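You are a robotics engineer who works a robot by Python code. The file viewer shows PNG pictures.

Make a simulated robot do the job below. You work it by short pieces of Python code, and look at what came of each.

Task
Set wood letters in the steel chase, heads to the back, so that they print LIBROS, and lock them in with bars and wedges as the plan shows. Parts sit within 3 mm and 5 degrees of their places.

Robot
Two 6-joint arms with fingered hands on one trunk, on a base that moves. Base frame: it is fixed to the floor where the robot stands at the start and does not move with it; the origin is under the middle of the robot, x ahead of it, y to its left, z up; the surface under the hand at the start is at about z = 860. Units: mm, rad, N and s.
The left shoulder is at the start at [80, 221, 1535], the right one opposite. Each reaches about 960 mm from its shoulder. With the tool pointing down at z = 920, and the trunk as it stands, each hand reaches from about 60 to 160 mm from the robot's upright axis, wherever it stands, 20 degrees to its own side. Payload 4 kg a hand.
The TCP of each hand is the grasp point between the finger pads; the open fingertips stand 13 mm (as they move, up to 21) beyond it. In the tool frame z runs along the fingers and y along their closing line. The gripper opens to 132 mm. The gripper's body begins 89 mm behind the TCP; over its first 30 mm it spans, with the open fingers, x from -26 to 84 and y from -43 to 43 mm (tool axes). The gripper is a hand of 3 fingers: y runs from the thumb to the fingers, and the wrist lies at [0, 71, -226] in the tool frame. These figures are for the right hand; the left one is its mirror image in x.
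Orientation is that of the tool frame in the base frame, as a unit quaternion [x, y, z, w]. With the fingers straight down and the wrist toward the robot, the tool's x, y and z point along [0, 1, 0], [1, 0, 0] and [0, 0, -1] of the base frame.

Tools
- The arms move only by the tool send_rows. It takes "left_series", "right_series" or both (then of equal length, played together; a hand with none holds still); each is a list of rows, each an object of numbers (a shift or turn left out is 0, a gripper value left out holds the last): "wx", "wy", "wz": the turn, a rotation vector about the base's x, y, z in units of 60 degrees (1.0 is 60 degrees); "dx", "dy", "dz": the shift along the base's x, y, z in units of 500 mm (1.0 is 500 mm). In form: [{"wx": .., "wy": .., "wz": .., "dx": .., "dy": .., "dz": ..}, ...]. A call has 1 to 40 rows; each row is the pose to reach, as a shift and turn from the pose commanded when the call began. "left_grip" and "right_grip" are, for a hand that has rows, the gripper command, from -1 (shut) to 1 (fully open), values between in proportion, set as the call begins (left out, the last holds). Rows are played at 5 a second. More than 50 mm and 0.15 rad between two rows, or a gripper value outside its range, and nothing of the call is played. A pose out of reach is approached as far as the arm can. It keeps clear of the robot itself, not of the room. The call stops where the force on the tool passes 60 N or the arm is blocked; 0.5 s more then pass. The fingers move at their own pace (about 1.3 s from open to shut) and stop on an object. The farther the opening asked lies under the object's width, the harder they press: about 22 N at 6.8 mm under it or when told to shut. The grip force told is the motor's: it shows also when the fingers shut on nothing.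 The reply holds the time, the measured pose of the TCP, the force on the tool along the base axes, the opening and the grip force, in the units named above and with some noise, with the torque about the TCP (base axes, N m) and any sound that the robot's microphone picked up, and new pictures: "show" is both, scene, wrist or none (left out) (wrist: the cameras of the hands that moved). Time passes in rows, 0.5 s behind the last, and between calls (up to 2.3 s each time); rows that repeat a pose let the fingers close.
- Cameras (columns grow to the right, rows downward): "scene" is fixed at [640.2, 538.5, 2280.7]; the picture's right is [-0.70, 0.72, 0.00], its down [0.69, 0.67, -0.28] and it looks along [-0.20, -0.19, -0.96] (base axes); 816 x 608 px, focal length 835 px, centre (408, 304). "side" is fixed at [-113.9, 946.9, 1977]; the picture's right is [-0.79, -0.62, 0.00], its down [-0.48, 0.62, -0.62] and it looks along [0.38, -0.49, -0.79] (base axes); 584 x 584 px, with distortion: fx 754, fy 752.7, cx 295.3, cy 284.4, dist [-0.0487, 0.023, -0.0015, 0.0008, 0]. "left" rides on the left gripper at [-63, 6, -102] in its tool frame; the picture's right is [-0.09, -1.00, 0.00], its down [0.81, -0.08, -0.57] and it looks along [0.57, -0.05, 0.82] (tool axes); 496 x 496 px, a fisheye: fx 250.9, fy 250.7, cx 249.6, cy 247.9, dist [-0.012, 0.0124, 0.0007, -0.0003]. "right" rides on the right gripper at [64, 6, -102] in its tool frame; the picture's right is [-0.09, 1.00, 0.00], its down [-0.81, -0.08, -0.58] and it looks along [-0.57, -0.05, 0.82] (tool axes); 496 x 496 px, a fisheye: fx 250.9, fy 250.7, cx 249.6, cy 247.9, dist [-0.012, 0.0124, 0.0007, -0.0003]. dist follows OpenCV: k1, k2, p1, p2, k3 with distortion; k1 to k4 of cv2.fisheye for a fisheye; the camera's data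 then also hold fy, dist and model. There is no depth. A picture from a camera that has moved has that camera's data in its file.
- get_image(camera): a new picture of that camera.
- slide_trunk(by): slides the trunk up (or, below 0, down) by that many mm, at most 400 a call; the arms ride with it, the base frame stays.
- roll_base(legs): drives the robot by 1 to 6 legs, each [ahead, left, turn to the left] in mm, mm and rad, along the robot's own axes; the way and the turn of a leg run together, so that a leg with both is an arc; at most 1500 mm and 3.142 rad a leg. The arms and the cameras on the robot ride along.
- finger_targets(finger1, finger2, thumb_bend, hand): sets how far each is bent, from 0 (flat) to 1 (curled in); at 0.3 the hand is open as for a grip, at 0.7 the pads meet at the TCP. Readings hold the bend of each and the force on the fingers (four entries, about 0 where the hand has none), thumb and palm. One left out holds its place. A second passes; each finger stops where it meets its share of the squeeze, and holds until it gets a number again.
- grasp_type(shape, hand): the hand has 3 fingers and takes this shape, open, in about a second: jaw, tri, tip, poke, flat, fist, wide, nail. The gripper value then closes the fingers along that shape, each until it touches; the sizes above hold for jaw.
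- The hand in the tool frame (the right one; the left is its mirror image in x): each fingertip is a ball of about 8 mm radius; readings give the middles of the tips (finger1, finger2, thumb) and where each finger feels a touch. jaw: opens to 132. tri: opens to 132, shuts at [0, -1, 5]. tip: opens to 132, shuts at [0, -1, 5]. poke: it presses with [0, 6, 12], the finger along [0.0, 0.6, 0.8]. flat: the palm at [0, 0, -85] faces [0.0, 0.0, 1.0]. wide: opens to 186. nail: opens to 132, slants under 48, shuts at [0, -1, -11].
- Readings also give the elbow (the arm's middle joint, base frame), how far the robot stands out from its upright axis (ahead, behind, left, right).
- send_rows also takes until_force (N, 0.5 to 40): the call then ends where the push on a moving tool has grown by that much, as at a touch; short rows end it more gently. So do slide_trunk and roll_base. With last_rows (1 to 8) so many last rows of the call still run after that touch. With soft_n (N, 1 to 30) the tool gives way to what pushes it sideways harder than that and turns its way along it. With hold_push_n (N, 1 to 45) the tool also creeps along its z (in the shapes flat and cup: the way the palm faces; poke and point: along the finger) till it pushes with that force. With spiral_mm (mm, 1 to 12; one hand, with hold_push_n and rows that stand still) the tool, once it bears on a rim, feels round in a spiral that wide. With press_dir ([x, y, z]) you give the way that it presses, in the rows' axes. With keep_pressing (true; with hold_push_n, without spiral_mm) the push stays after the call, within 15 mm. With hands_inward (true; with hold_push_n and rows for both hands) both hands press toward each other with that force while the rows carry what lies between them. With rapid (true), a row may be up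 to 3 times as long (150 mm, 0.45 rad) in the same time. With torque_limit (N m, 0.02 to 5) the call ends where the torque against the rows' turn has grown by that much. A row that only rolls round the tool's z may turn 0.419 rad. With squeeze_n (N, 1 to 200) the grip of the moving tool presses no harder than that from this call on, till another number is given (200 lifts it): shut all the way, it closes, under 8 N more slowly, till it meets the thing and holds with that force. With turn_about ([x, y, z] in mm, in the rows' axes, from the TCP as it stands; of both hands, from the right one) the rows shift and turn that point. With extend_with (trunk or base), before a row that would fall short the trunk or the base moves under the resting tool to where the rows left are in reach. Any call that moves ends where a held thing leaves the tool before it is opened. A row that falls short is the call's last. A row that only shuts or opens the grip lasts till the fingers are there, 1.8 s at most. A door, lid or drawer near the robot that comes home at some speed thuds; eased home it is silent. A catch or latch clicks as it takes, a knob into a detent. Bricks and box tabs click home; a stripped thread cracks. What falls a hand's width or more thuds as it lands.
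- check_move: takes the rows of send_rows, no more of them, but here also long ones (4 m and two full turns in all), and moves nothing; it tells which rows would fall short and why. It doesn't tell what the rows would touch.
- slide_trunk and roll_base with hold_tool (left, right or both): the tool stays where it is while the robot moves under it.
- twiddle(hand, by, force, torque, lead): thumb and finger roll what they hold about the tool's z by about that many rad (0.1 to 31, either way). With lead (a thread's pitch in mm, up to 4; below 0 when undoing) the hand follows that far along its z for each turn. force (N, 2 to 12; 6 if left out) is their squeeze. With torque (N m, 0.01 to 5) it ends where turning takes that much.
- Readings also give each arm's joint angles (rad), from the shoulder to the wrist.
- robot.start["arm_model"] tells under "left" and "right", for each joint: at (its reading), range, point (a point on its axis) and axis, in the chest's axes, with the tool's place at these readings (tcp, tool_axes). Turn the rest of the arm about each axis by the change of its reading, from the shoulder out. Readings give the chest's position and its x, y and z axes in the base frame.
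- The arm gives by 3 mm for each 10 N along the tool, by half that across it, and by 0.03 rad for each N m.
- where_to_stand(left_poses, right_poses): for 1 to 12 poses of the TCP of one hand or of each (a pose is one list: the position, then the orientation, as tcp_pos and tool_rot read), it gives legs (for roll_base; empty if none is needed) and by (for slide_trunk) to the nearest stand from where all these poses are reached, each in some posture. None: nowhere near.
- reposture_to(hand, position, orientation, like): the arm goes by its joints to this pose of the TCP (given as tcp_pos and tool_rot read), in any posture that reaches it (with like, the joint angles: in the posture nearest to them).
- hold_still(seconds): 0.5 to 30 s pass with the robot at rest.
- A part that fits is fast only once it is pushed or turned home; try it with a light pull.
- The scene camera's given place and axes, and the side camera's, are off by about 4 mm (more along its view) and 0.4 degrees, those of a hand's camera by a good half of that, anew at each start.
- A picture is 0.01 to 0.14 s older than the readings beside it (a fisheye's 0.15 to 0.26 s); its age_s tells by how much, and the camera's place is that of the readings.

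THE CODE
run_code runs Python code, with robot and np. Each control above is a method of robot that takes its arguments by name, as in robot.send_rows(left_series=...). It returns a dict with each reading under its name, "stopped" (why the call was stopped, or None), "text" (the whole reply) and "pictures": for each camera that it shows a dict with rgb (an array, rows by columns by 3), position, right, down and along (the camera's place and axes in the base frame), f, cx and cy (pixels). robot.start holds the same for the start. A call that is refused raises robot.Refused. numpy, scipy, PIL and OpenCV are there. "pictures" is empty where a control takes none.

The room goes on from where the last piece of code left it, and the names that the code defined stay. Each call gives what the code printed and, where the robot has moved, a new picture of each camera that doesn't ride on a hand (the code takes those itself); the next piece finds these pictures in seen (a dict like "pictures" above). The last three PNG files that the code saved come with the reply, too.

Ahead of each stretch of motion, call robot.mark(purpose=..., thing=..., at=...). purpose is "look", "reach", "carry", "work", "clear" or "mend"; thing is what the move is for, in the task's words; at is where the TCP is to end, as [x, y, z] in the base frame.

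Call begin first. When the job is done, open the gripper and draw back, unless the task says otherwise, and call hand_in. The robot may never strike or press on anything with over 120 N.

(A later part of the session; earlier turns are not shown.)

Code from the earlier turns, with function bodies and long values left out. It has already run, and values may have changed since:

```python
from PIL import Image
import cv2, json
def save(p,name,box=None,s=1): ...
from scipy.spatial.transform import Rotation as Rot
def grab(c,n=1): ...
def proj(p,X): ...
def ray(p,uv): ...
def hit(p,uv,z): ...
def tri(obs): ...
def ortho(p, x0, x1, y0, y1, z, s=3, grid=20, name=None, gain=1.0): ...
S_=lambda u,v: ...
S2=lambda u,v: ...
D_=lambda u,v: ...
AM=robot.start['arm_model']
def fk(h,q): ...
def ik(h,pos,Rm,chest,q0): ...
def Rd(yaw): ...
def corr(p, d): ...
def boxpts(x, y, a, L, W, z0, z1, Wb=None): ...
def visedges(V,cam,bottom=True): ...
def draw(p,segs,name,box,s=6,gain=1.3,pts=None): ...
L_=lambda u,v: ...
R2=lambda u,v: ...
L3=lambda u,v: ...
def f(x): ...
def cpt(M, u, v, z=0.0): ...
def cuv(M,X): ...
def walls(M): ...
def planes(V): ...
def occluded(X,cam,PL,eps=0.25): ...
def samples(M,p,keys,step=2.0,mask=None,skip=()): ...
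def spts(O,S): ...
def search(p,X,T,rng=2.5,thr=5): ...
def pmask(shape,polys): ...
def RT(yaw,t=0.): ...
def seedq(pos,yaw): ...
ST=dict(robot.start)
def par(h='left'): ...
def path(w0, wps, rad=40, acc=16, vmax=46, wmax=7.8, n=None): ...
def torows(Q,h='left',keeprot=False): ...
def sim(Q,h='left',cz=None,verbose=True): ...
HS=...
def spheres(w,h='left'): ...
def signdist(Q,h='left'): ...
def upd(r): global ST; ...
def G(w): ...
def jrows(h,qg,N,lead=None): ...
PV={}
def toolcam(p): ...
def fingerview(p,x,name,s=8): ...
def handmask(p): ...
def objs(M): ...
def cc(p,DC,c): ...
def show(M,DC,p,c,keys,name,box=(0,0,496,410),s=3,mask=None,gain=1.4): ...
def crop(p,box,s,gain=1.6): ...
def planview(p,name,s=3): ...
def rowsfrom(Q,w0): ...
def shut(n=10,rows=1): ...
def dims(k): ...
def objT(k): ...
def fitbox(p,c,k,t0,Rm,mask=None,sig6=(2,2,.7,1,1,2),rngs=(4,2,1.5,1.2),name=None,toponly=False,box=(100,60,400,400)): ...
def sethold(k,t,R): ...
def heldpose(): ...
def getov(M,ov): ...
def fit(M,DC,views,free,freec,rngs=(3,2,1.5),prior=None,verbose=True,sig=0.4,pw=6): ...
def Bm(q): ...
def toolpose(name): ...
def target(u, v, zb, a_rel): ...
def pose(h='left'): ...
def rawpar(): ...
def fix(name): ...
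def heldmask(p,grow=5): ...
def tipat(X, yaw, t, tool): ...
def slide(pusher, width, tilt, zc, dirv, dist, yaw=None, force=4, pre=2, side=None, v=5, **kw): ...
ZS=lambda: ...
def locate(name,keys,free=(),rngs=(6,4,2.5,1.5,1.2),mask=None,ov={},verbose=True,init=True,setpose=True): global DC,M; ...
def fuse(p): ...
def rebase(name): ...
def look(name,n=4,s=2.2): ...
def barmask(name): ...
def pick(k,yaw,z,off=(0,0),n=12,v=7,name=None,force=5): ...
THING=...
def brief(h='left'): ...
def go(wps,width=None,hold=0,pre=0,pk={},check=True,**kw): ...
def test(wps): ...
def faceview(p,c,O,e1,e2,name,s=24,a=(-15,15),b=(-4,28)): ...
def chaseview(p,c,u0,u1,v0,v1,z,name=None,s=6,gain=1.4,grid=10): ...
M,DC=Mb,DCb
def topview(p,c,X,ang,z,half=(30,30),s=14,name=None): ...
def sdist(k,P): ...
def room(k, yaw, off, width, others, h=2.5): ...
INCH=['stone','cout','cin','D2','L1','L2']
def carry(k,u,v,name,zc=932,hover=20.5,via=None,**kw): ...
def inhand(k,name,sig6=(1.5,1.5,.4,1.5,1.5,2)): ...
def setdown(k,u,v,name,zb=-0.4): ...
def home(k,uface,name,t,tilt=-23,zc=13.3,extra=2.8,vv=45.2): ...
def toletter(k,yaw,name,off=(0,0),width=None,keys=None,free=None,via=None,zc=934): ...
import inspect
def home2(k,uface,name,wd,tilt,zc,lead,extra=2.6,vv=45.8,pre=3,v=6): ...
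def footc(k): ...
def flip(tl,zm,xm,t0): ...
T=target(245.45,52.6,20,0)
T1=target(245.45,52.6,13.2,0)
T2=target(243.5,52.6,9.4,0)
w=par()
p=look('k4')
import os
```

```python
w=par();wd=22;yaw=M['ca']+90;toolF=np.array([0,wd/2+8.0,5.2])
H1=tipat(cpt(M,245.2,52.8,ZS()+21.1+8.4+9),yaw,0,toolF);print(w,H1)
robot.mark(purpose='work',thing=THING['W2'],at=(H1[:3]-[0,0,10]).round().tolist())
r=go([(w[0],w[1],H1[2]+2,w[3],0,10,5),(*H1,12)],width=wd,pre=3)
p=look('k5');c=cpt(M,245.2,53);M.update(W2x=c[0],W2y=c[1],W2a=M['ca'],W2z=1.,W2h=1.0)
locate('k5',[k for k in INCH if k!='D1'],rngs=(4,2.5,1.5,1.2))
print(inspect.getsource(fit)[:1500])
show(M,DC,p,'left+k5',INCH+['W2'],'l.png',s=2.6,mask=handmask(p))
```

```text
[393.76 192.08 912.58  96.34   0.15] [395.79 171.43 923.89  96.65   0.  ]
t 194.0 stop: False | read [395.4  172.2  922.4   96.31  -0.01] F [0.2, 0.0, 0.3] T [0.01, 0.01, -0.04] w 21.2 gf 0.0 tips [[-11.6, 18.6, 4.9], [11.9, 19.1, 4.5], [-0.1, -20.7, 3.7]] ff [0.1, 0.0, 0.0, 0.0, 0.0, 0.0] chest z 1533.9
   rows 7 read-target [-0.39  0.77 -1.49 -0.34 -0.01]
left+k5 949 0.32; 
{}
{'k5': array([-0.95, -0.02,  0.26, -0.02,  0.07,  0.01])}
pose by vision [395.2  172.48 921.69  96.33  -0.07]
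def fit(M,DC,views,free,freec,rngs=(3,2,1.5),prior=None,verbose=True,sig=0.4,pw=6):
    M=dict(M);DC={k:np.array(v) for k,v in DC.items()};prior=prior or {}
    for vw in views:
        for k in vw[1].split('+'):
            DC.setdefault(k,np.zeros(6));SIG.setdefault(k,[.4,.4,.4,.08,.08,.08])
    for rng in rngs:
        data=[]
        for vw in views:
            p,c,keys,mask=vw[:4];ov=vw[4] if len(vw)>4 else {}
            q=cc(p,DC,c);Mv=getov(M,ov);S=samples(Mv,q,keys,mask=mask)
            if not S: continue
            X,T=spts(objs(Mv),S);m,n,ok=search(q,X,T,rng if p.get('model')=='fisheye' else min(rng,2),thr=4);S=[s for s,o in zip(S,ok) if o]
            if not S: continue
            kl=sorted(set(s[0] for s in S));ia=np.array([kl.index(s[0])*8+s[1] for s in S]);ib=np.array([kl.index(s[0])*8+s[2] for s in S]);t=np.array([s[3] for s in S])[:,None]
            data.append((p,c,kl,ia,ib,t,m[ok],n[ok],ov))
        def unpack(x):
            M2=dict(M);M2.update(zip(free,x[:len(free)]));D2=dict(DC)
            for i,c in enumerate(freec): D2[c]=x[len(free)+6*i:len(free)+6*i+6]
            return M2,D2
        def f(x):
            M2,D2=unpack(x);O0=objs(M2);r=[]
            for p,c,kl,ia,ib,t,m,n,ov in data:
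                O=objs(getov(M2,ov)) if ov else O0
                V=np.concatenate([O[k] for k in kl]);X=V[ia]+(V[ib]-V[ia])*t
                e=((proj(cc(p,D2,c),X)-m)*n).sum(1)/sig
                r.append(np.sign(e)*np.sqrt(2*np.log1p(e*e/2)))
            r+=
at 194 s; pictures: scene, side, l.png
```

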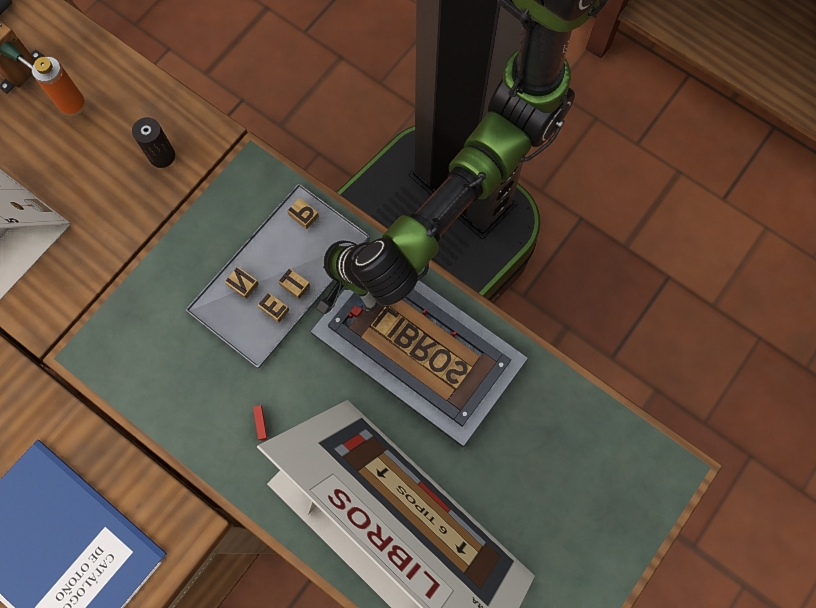

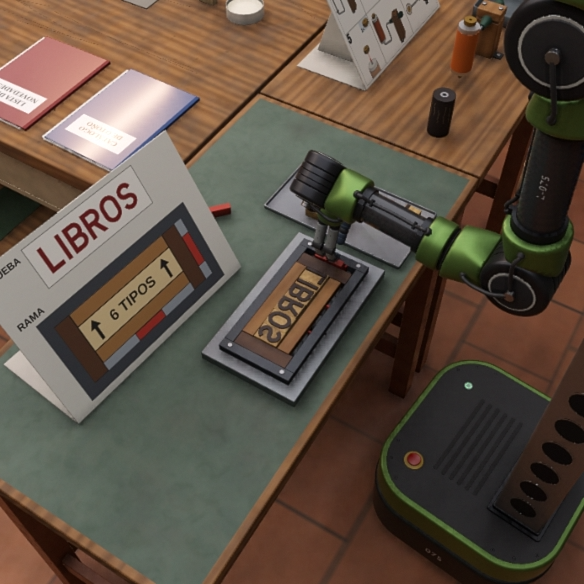

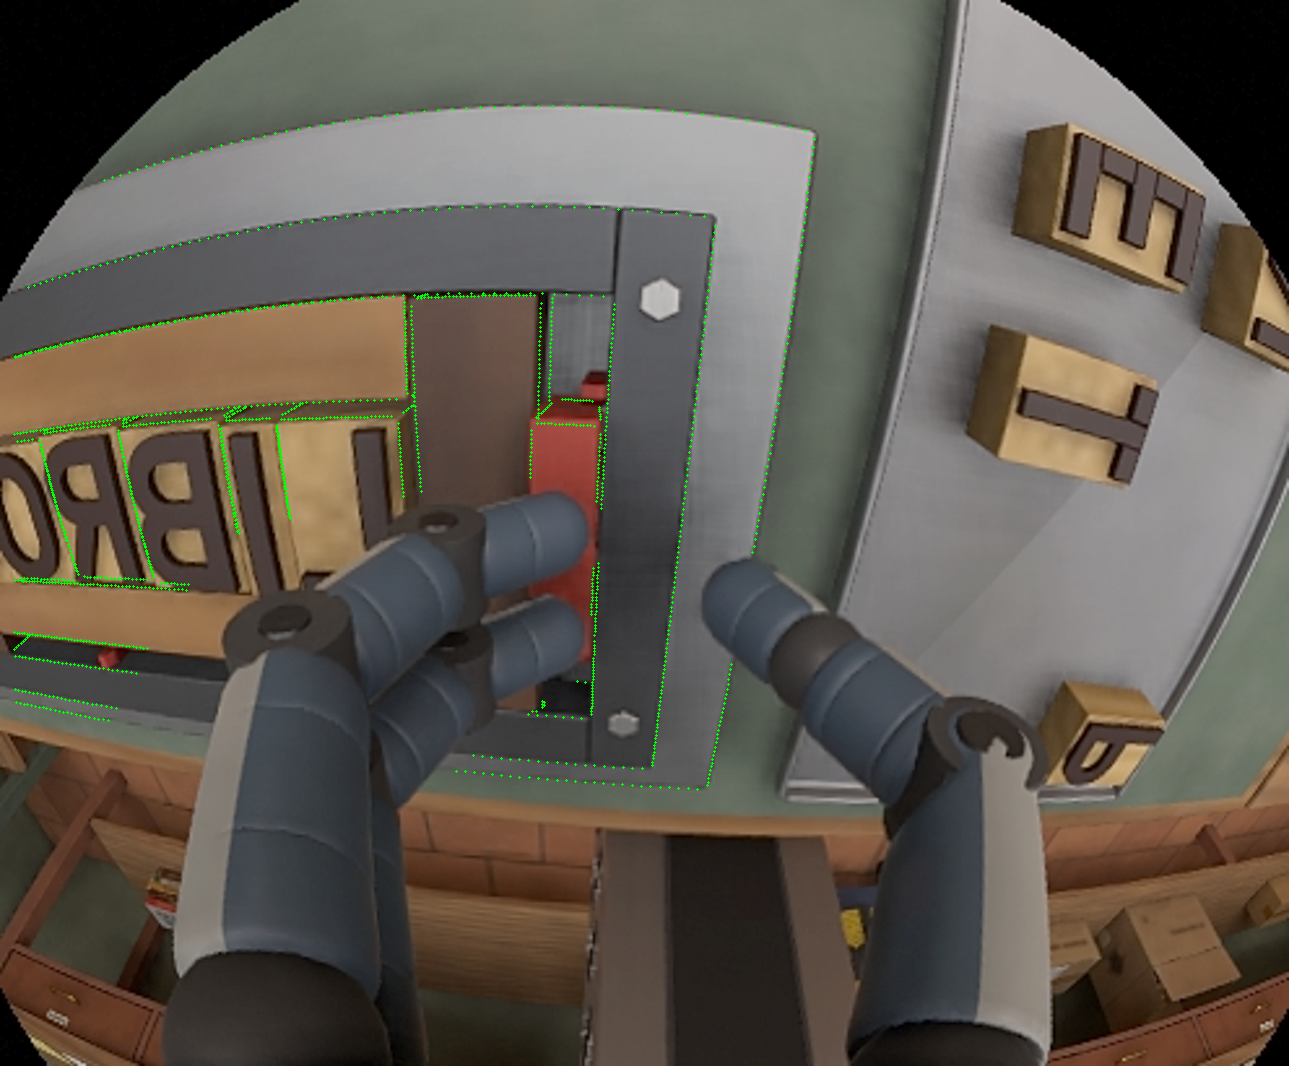

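```python
w=par();H2=tipat(cpt(M,245.3,52.8,ZS()+21.1+8.2-5.5),yaw,0,toolF);print(H2)
r=go([(*H2,3.5)],until_force=9);print(r['text'][:900])
p=look('k6');locate('k6',[k for k in INCH if k!='D1'],rngs=(4,2.5,1.5,1.2))
p0,Rc=pose();print('finger centre height',(p0+Rc@toolF)[2]-ZS())
M['W2h']=0.
locate('k6',INCH+['W2'],['D1x','D1y','D1a','W2x','W2y','W2a'],rngs=(3,2,1.2),init=False);print(cuv(M,[M['D1x'],M['D1y']]),M['D1a']-M['ca'],cuv(M,[M['W2x'],M['W2y']]),M['W2a']-M['ca'])
show(M,DC,p,'left+k6',INCH+['W2'],'l.png',s=2.6,mask=handmask(p))
```

```text
[395.8  171.33 909.19  96.65   0.  ]
t 195.5 stop: True | read [394.6  171.1  915.1   96.88   0.11] F [-2.3, -1.0, 3.8] T [0.04, 0.04, 0.02] w 21.0 gf 0.1 tips [[-11.6, 18.6, 4.9], [11.9, 19.1, 4.5], [-0.1, -20.7, 3.7]] ff [1.2, 2.8, 0.0, 0.0, 0.0, 0.0] chest z 1533.8
   ['left_touch: [[-10.2, 18.0, 13.7], [12.5, 18.0, 14.4], -]', 'heard: snap', "stopped in row 4 (left hand): the force on the tool changed by as much as was asked; the commanded pose now lies on the row's line, as far along as the tool got"]
   rows 4 read-target [-1.2  -0.23  5.91  0.23  0.11]
time: 195.5
left_tcp_pos: [394.6, 171.1, 915.1]
left_tool_rot: [-0.06, 0.998, 0.001, 0.0]
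left_wrist_force: [-2.3, -1.0, 3.8]
left_wrist_torque: [0.04, 0.04, 0.02]
left_gripper_width: 21.0
left_grip_force: 0.1
left_shape: jaw
left_bend: [0.64, 0.64, 0.64]
left_finger forces: [1.2, 2.8, 0.0, 0.0, 0.0, 0.0]
left_fingertips: [[-11.6, 18.6, 4.9], [11.9, 19.1, 4.5], [-0.1, -20.7, 3.7]]
left_touch: [[-10.2, 18.0, 13.7], [12.5, 18.0, 14.4], -]
left_joint angles: [0.066, -0.197, 0.0, 1.834, 0.696, -1.587, 1.653]
left_elbow: [44.2, 217.0, 1156.4]
right_tcp_pos: [375.5, -501.2, 1150.8]
right_tool_rot: [0.81, 0.347, 0.188, 0.433]
right_wrist_force: [-0.3, 0.1, 0.0]
right_wrist_torque: [0.02, 0.02, 0.02]
right_gripper_width: 131.8
right_grip_force: 0.1
right_shape: jaw
right_bend: [0.3, 0.3, 0.3]
right_finger forces: [0.0, 0.1, 0.0, 0.0, 0.0, 0.0]
right_fingertips: [[11.7, 73.6, 5.2], [-11.9, 74.0, 
left+k6 901 0.33; 
{}
{'k6': array([-0.87,  0.08,  0.52,  0.08,  0.1 ,  0.03])}
pose by vision [395.11 171.08 915.04  96.94  -0.  ]
finger centre height 29.651495059275817
left+k6 1066 0.32; 
{'D1x': 391.32, 'D1y': 210.65, 'D1a': 6.88, 'W2x': 393.86, 'W2y': 190.17, 'W2a': 7.3}
{'k6': array([-0.88, -0.  ,  0.42,  0.07,  0.12,  0.02])}
pose by vision [395.22 171.08 915.08  96.96  -0.01]
[224.73  52.69] 0.2253764769040405 [245.37  52.55] 0.645951561221219
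at 196 s; pictures: scene, side, l.png
```

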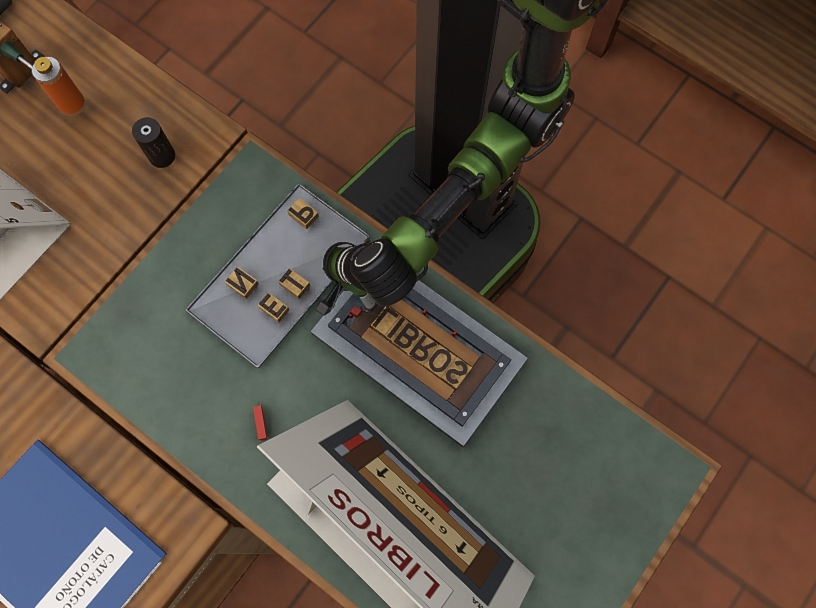

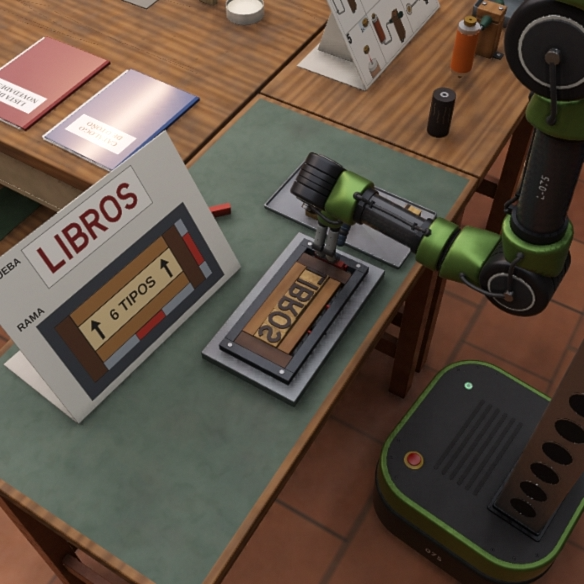

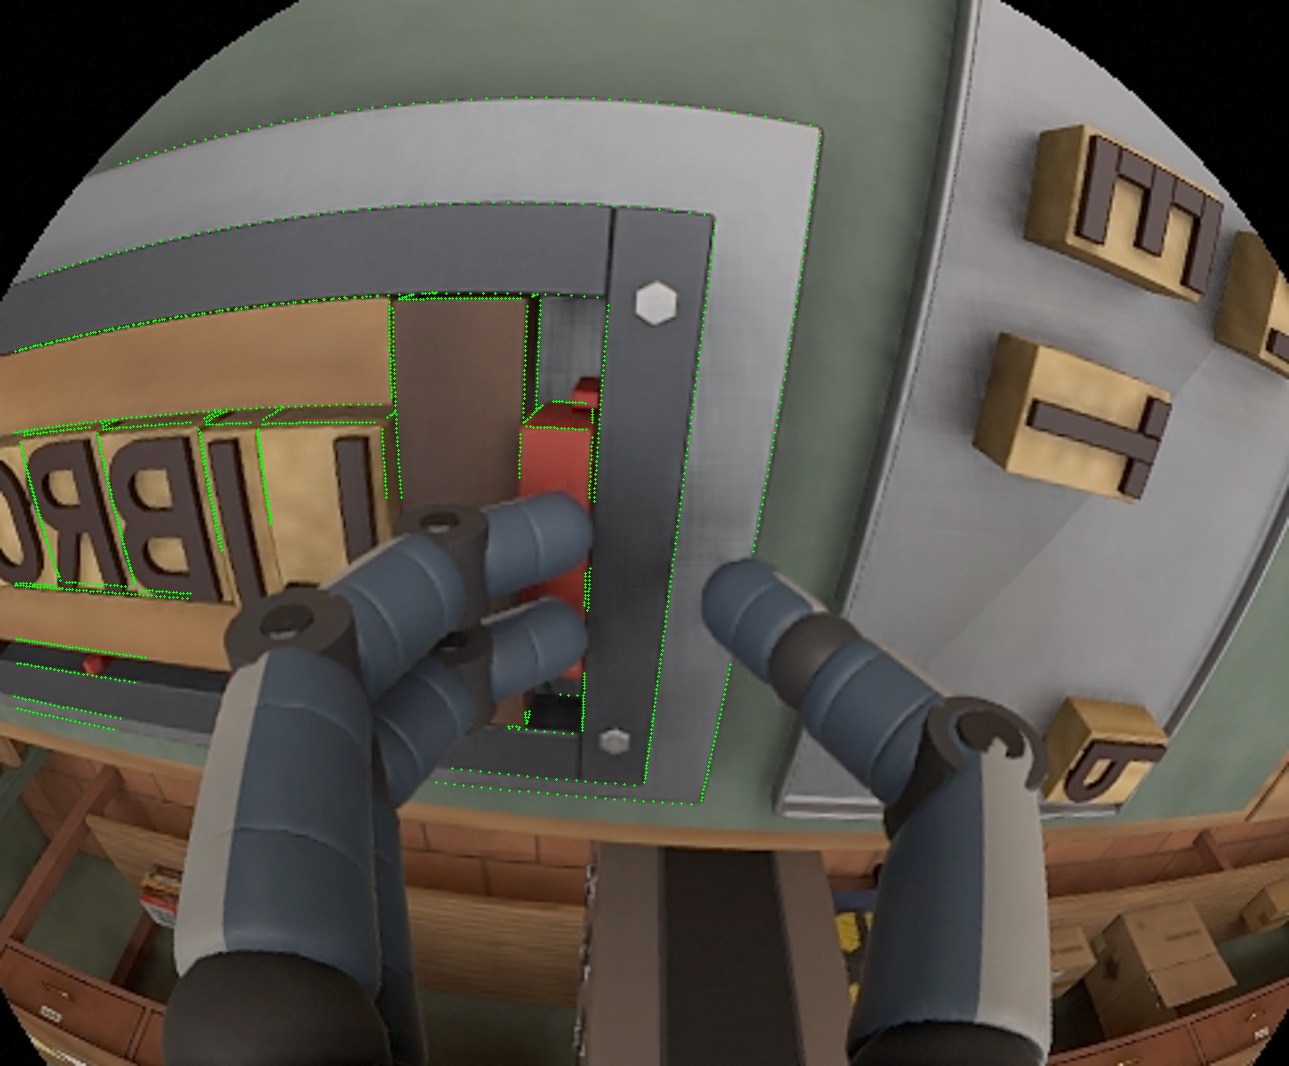

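```python
INCH.append('W2')
w=par();c1=np.array([M['W1x'],M['W1y']]);y1=M['W1a']+90
for tl in (0,4,8):
    print('pick',tl,signdist(np.array([(c1[0],c1[1],z,y1,tl) for z in (882,906,930)])),test([(w[0],w[1],935,w[3],0),(c1[0]-40,c1[1]-40,930,y1,tl),(c1[0],c1[1],906,y1,tl),(c1[0],c1[1],882,y1,tl)]))
c=cpt(M,119.8,98,908)
for tl in (0,3,5,8,12,16,20,25):
    print('place',tl,test([(w[0],w[1],935,w[3],0),(430,270,935,160,tl),(c[0],c[1],925,186.65,tl),(c[0],c[1],c[2],186.65,tl)]))
print(robot.start['arm_model']['left'])
```

```text
pick 0 -3.589239361944024 (5, 'every row is in reach')
pick 4 -5.797909231823823 (5, 'every row is in reach')
pick 8 -6.013138315217461 (5, 'every row is in reach')
place 0 (7, "left hand would fall short: row 6, 7 (row 6: the arm would meet the robot's body; short by 37.0 mm and 0.175 rad; the last pose is in reach with the trunk moved by -200.0 mm; with extend_with the robot looks for a place from which the rows are in reach)")
place 3 (7, "left hand would fall short: row 6, 7 (row 6: the arm would meet the robot's body; short by 24.0 mm and 0.105 rad; the last pose is in reach with the trunk moved by 50.0 mm; with extend_with the robot looks for a place from which the rows are in reach)")
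place 5 (7, "left hand would fall short: row 6, 7 (row 6: the arm would meet the robot's body; short by 14.0 mm and 0.07 rad; the last pose is in reach with the trunk moved by 50.0 mm; with extend_with the robot looks for a place from which the rows are in reach)")
place 8 (7, 'every row is in reach')
place 12 (7, 'every row is in reach')
place 16 (7, 'every row is in reach')
place 20 (7, 'every row is in reach')
place 25 (7, 'every row is in reach')
{'at': [0.0, 0.64001, 0.0, 0.98873, 0.0, -1.82422, -0.00035], 'range': [[-1.8675, 1.8675], [-1.15192, 2.16421], [0.0, 0.0], [0.03491, 2.56563], [-2.86234, 2.86234], [-2.00713, 2.00713], [-3.00197, 3.00197]], 'point': [[74.0, 219.7, 104.2], [74.3, 219.8, 0.6], [141.9, 219.9, -89.4], [329.7, 220.0, -276.6], [441.3, 220.0, -307.8], [673.4, 220.0, -293.5], [660.1, 220.1, -362.2]], 'axis': [[-0.0037, -0.0007, 1.0], [0.0001, -1.0, -0.0007], [0.0, 0.0, 0.0], [0.0001, -1.0, -0.0007], [-0.9981, 0.0, -0.0614], [0.0001, -1.0, -0.0007], [0.1908, -0.0007, 0.9816]], 'slides': [False, False, False, False, False, False, False], 'tcp': [721.0, 220.2, -525.1], 'tool_axes': [[0.0002, 1.0, 0.0007], [0.8746, -0.0005, 0.4848], [0.4848, 0.0005, -0.8746]]}
at 196 s; pictures: scene, side
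```

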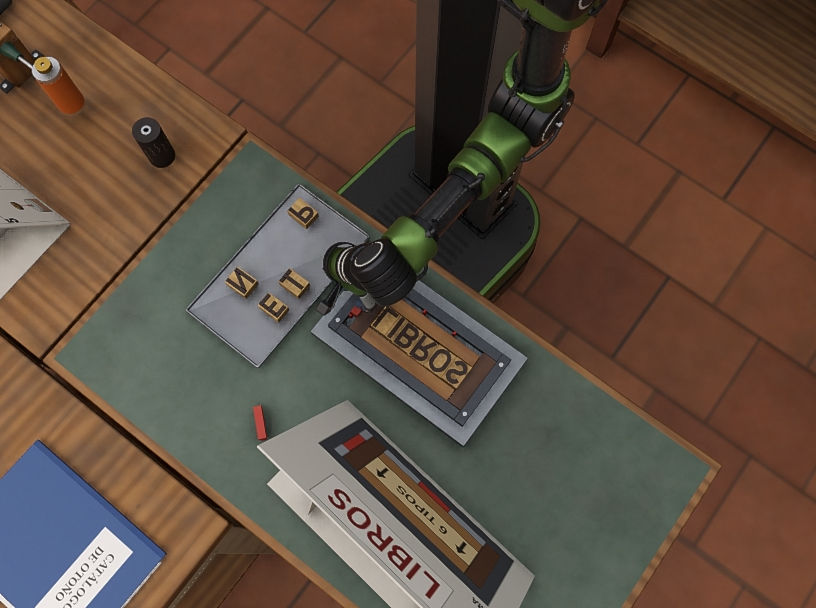

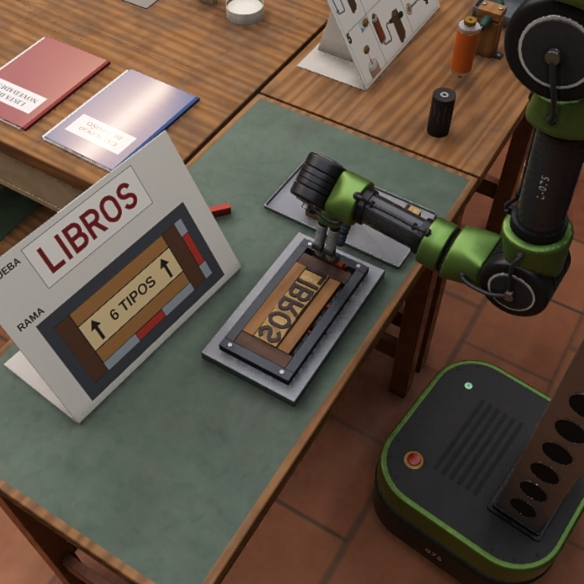

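```python
def frames(q,h='left'):
    m=AM[h];R=np.eye(3);t=np.zeros(3);out=[];ch=np.array(ST['chest position'],float)
    for i in range(7):
        ax=np.array(m['axis'][i]);pt=np.array(m['point'][i]);out.append((R@pt+t+ch,R@ax))
        if np.linalg.norm(ax)<.5: continue
        Ri=Rot.from_rotvec(ax/np.linalg.norm(ax)*(q[i]-m['at'][i])).as_matrix();t=R@(pt-Ri@pt)+t;R=R@Ri
    return out
def cyl(c,a,r,h0,h1,n=48,m=2):
    a=a/np.linalg.norm(a);u=np.cross(a,[0.3,0.2,1]);u/=np.linalg.norm(u);v=np.cross(a,u);t=np.linspace(0,2*np.pi,n,endpoint=False)
    return np.concatenate([c+a*h+r*(np.cos(t)[:,None]*u+np.sin(t)[:,None]*v) for h in np.linspace(h0,h1,m)])
def wristpts(q,r5=45,h5=42,r6=42,m=2):
    F=frames(q);return np.concatenate([cyl(F[5][0],F[5][1],r5,-h5,h5,m=m),cyl(F[6][0],F[6][1],r6,-25,25,m=m)])
q=ST['left_joint angles'];P=wristpts(q);ims=[]
for cam,box in (('scene',(305,205,465,365)),('side',(265,125,425,285))):
    pc=cc(seen[cam],DC,cam);uv=proj(pc,P);im=np.array(Image.fromarray(seen[cam]['rgb']).crop(box).resize((640,640),Image.BICUBIC))
    for x,y in uv: cv2.circle(im,(int((x+.5-box[0])*4),int((y+.5-box[1])*4)),1,(255,0,255),-1)
    ims.append(im)
Image.fromarray(np.hstack(ims)).save('a.png')
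def signpts(P):
    A=np.array([531,284,860.]);e=np.array([153,0,263.]);L_=np.linalg.norm(e);e/=L_
    s=np.clip((P-A)@e,0,L_);Pn=A+s[:,None]*e;Pn[:,1]=np.clip(P[:,1],284,706);return np.linalg.norm(P-Pn,axis=1).min()
for tl in (-4,0,4,8):
  for off in (0,6):
    cc1=c1+off*RT(y1)[:2,0]
    o=sim(np.array([(500,200,930,120,0),(cc1[0],cc1[1],906,y1,tl),(cc1[0],cc1[1],882,y1,tl)]),verbose=False);print(tl,off,[round(signpts(wristpts(x[:7],m=9)),1) for x in o[1:]])
```

```text
-4 0 [np.float64(17.2), np.float64(12.4)]
-4 6 [np.float64(23.0), np.float64(18.0)]
0 0 [np.float64(20.4), np.float64(12.1)]
0 6 [np.float64(26.1), np.float64(16.0)]
4 0 [np.float64(17.4), np.float64(7.7)]
4 6 [np.float64(22.4), np.float64(13.1)]
8 0 [np.float64(15.8), np.float64(8.7)]
8 6 [np.float64(21.7), np.float64(14.7)]
at 196 s; pictures: a.png
```

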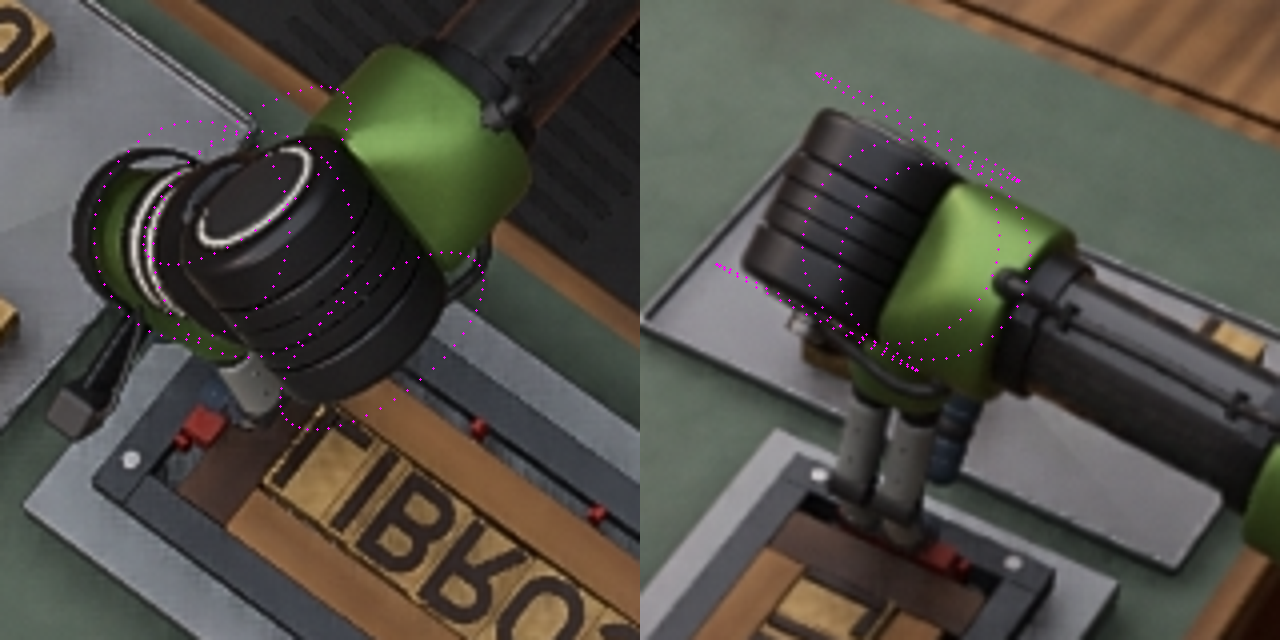

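```python
HS[2,3]=56.;HS[1,3]=46.
TP=5.5;w=par();g1=c1+5*RT(y1)[:2,0]
wpW=[(w[0],w[1],930,w[3],0,14,8),(560,150,934,138,4,46,60),(g1[0]-6,g1[1]-14,926,y1,TP,46,12),(g1[0],g1[1],906,y1,TP,14)]
Q=path(w,wpW);o=sim(Q);print(len(Q),signdist(Q),min(signpts(wristpts(x[:7],m=7)) for x in o),signdist(np.array([(g1[0],g1[1],z,y1,TP) for z in (882,890,900)])))
print(robot.check_move(left_series=torows(Q))['text'].split('\n')[0])
for v,z,tl in [(93,925,23),(93,915,23),(97.3,911,8),(97.3,911,9),(88,925,8),(88,912,6),(88,912,4)]:
    c=cpt(M,124.8,v,z);print(v,z,tl,test([(w[0],w[1],935,w[3],0),(430,270,935,160,tl+5),(c[0],c[1],925,186.65,tl+5),(c[0],c[1],c[2],186.65,tl)])[1][:90],sim(np.array([(430,270,935,160,tl),(c[0],c[1],c[2],186.65,tl)]),verbose=False)[-1])
```

```text
left 13 rows; ik err max 0.0, q6 -1.60..-0.96, elbow min 0.94, |q7| max 2.43, max dq 0.16
13 26.34699887610728 20.69009453434571 17.517209130120264
every row is in reach
93 925 23 every row is in reach [ 0.3  -0.22  0.    1.9   0.06 -1.39  2.95  0.  ]
93 915 23 every row is in reach [ 0.3  -0.22  0.    1.87  0.06 -1.36  2.95  0.  ]
97.3 911 8 every row is in reach [ 0.36 -0.39  0.    1.99  0.15 -1.06  2.86  0.  ]
97.3 911 9 every row is in reach [ 0.35 -0.38  0.    1.98  0.14 -1.08  2.87  0.  ]
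88 925 8 every row is in reach [ 0.35 -0.37  0.    2.01  0.14 -1.1   2.88  0.  ]
88 912 6 every row is in reach [ 0.36 -0.39  0.    1.98  0.16 -1.02  2.86  0.  ]
88 912 4 left hand would fall short: row 7 (row 7: the arm would meet the robot's body; short by 5. [ 0.36 -0.41  0.    1.99  0.17 -0.98  2.84  0.  ]
at 196 s; pictures: scene, side
```

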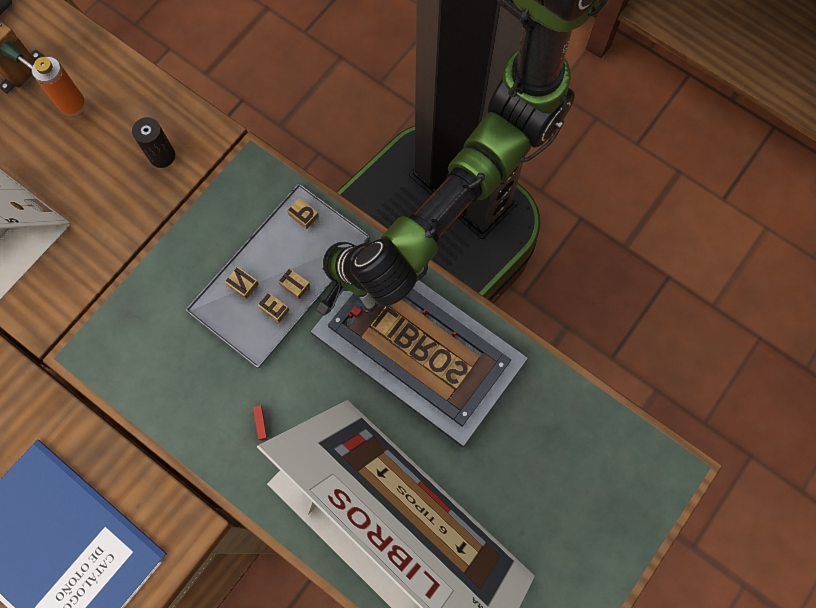

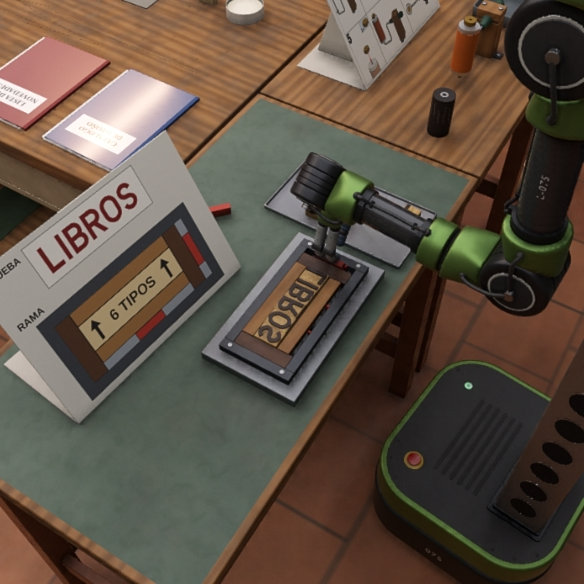

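```python
TP=6.0;g1=c1+4*RT(y1)[:2,0]
wpW=[(w[0],w[1],930,w[3],0,14,8),(560,150,934,138,4,46,60),(g1[0]-6,g1[1]-14,926,y1,TP,46,12),(g1[0],g1[1],906,y1,TP,14)]
robot.mark(purpose='reach',thing=THING['W1'],at=[round(g1[0]),round(g1[1]),883])
go(wpW,width=26)
p=look('m1')
locate('m1',['W1'],['W1x','W1y','W1a'],rngs=(9,6,4,2.5,1.5,1.2))
show(M,DC,p,'left+m1',['W1'],'l.png',s=2.6,mask=handmask(p))
chaseview(PV['j5'],'left+j5',20,215,55,120,15.6,'a.png',s=6,gain=1.8);
```

```text
t 198.6 stop: False | read [660.3  203.9  904.8  145.39   5.95] F [0.7, 0.1, 0.0] T [0.0, -0.01, -0.02] w 26.0 gf 0.0 tips [[-12.6, 21.0, 5.2], [11.7, 21.3, 4.2], [0.1, -22.1, 3.7]] ff [0.0, 0.0, 0.1, 0.0, 0.0, 0.1] chest z 1532.3
   rows 13 read-target [-0.46 -0.45 -1.2  -0.46 -0.05]
left+m1 130 0.30; 
{'W1x': 662.81, 'W1y': 209.07, 'W1a': 55.67}
{'m1': array([-0.14,  0.75, -1.09, -0.02, -0.01, -0.  ])}
pose by vision [660.84 203.17 905.97 145.38   6.02]
at 199 s; pictures: scene, side, l.png, a.png
```

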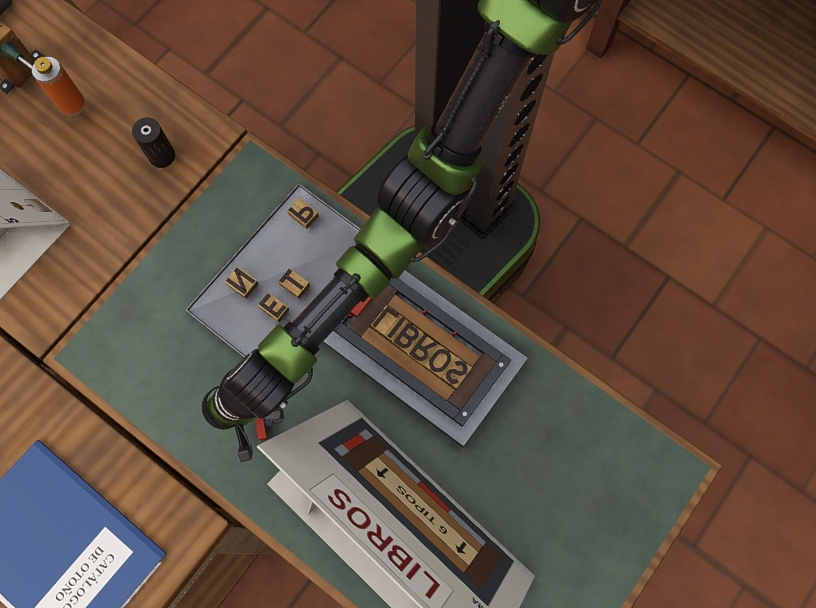

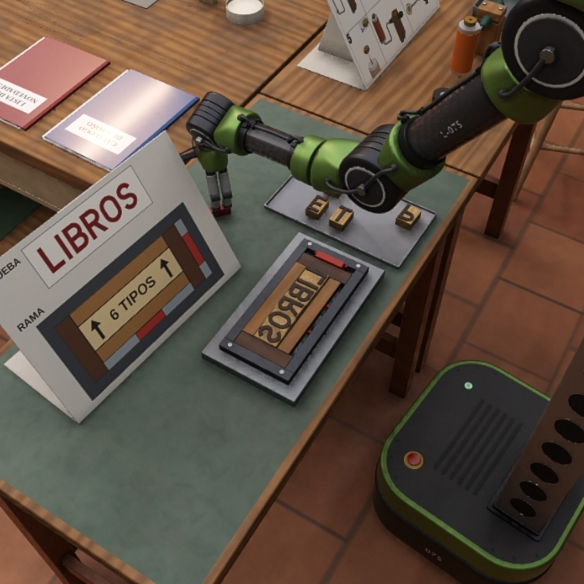

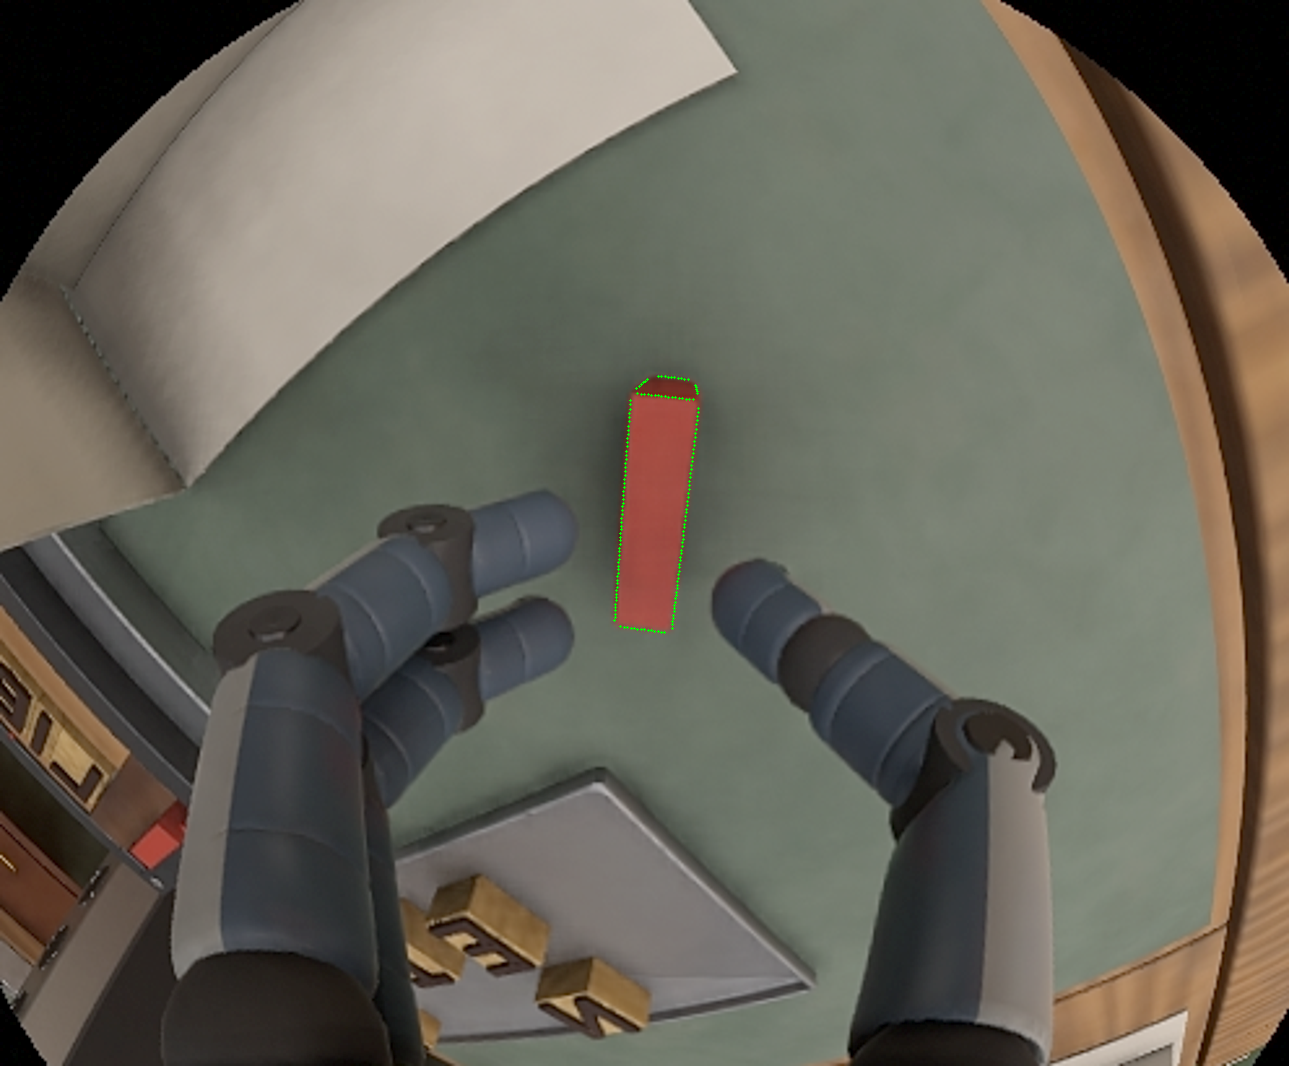

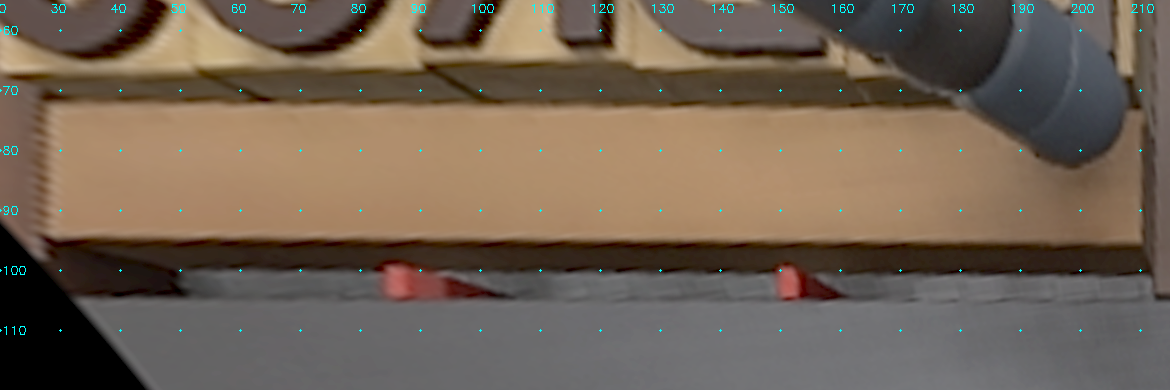

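```python
y1=M['W1a']+90;X=np.array([M['W1x'],M['W1y'],objT('W1')[0][2]-3.0])+4*RT(y1)[:,0];T=tipat(X,y1,TP,[0,-0.5,4.3]);w=par();print(T)
robot.mark(purpose='reach',thing=THING['W1'],at=T[:3].round().tolist())
r=go([(T[0],T[1],w[2]-6,y1,TP,7,2),(*T,7)],until_force=5)
assert not r['stopped']
shut(11);p=look('m2');sethold('W1',*objT('W1'))
t,R=inhand('W1','m2')
```

```text
[660.51 205.79 882.35 145.67   6.  ]
t 200.1 stop: False | read [661.2  205.7  881.5  145.9    6.05] F [-0.5, 0.3, -1.1] T [0.01, 0.0, 0.01] w 26.0 gf 0.0 tips [[-12.6, 21.0, 5.2], [11.7, 21.3, 4.2], [0.1, -22.1, 3.7]] ff [0.1, 0.0, 0.0, 0.0, 0.0, 0.0] chest z 1532.3
   rows 4 read-target [ 0.69 -0.09 -0.85  0.23  0.05]
t 201.5 stop: False | read [661.5  206.2  881.5  145.9    6.05] F [0.1, 0.1, -0.3] T [-0.04, 0.0, 0.0] w 9.7 gf 10.8 tips [[-12.1, 14.4, 5.3], [11.9, 13.9, 5.0], [0.1, -12.3, 3.5]] ff [4.8, 4.8, 0.0, 0.1, 9.6, 0.0] chest z 1532.3
   ['left_mean force: [-0.09, 0.16, 0.2]', 'left_touch: [[-11.8, 9.2, 3.6], [11.9, 8.8, 5.0], [-0.9, -5.2, 5.5]]']
in hand [-4.   -0.19  1.32] axis yaw in tool 180.00 up [0.0, 0.105, -0.995]
Traceback (most recent call last):
  File "code55", line 12, in inhand
    p=PV[name];t,R=fitbox(p,'left+'+name,k,*heldpose(),mask=handmask(p),sig6=sig6,name='l.png',box=(90,60,420,380),rngs=(3,2,1.5,1.2));sethold(k,t,R)
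                   ~~~~~~^^^^^^^^^^^^^^^^^^^^^^^^^^^^^^^^^^^^^^^^^^^^^^^^^^^^^^^^^^^^^^^^^^^^^^^^^^^^^^^^^^^^^^^^^^^^^^^^^^^^^^^^^^^^^
  File "code26", line 16, in fitbox
    L,W,H,Wb=dims(k);B=boxpts(0,0,0,L,W,-H,0,Wb);q=cc(p,DC,c);d=np.zeros(6)
                                                   ~~^^^^^^^^
  File "code20", line 11, in cc
    return corr(p,sum(DC[k] for k in c.split('+')))
                  ~~~^^^^^^^^^^^^^^^^^^^^^^^^^^^^^
  File "code20", line 11, in <genexpr>
    return corr(p,sum(DC[k] for k in c.split('+')))
                      ~~^^^
KeyError: 'm2'
at 202 s; pictures: scene, side, l.png
```

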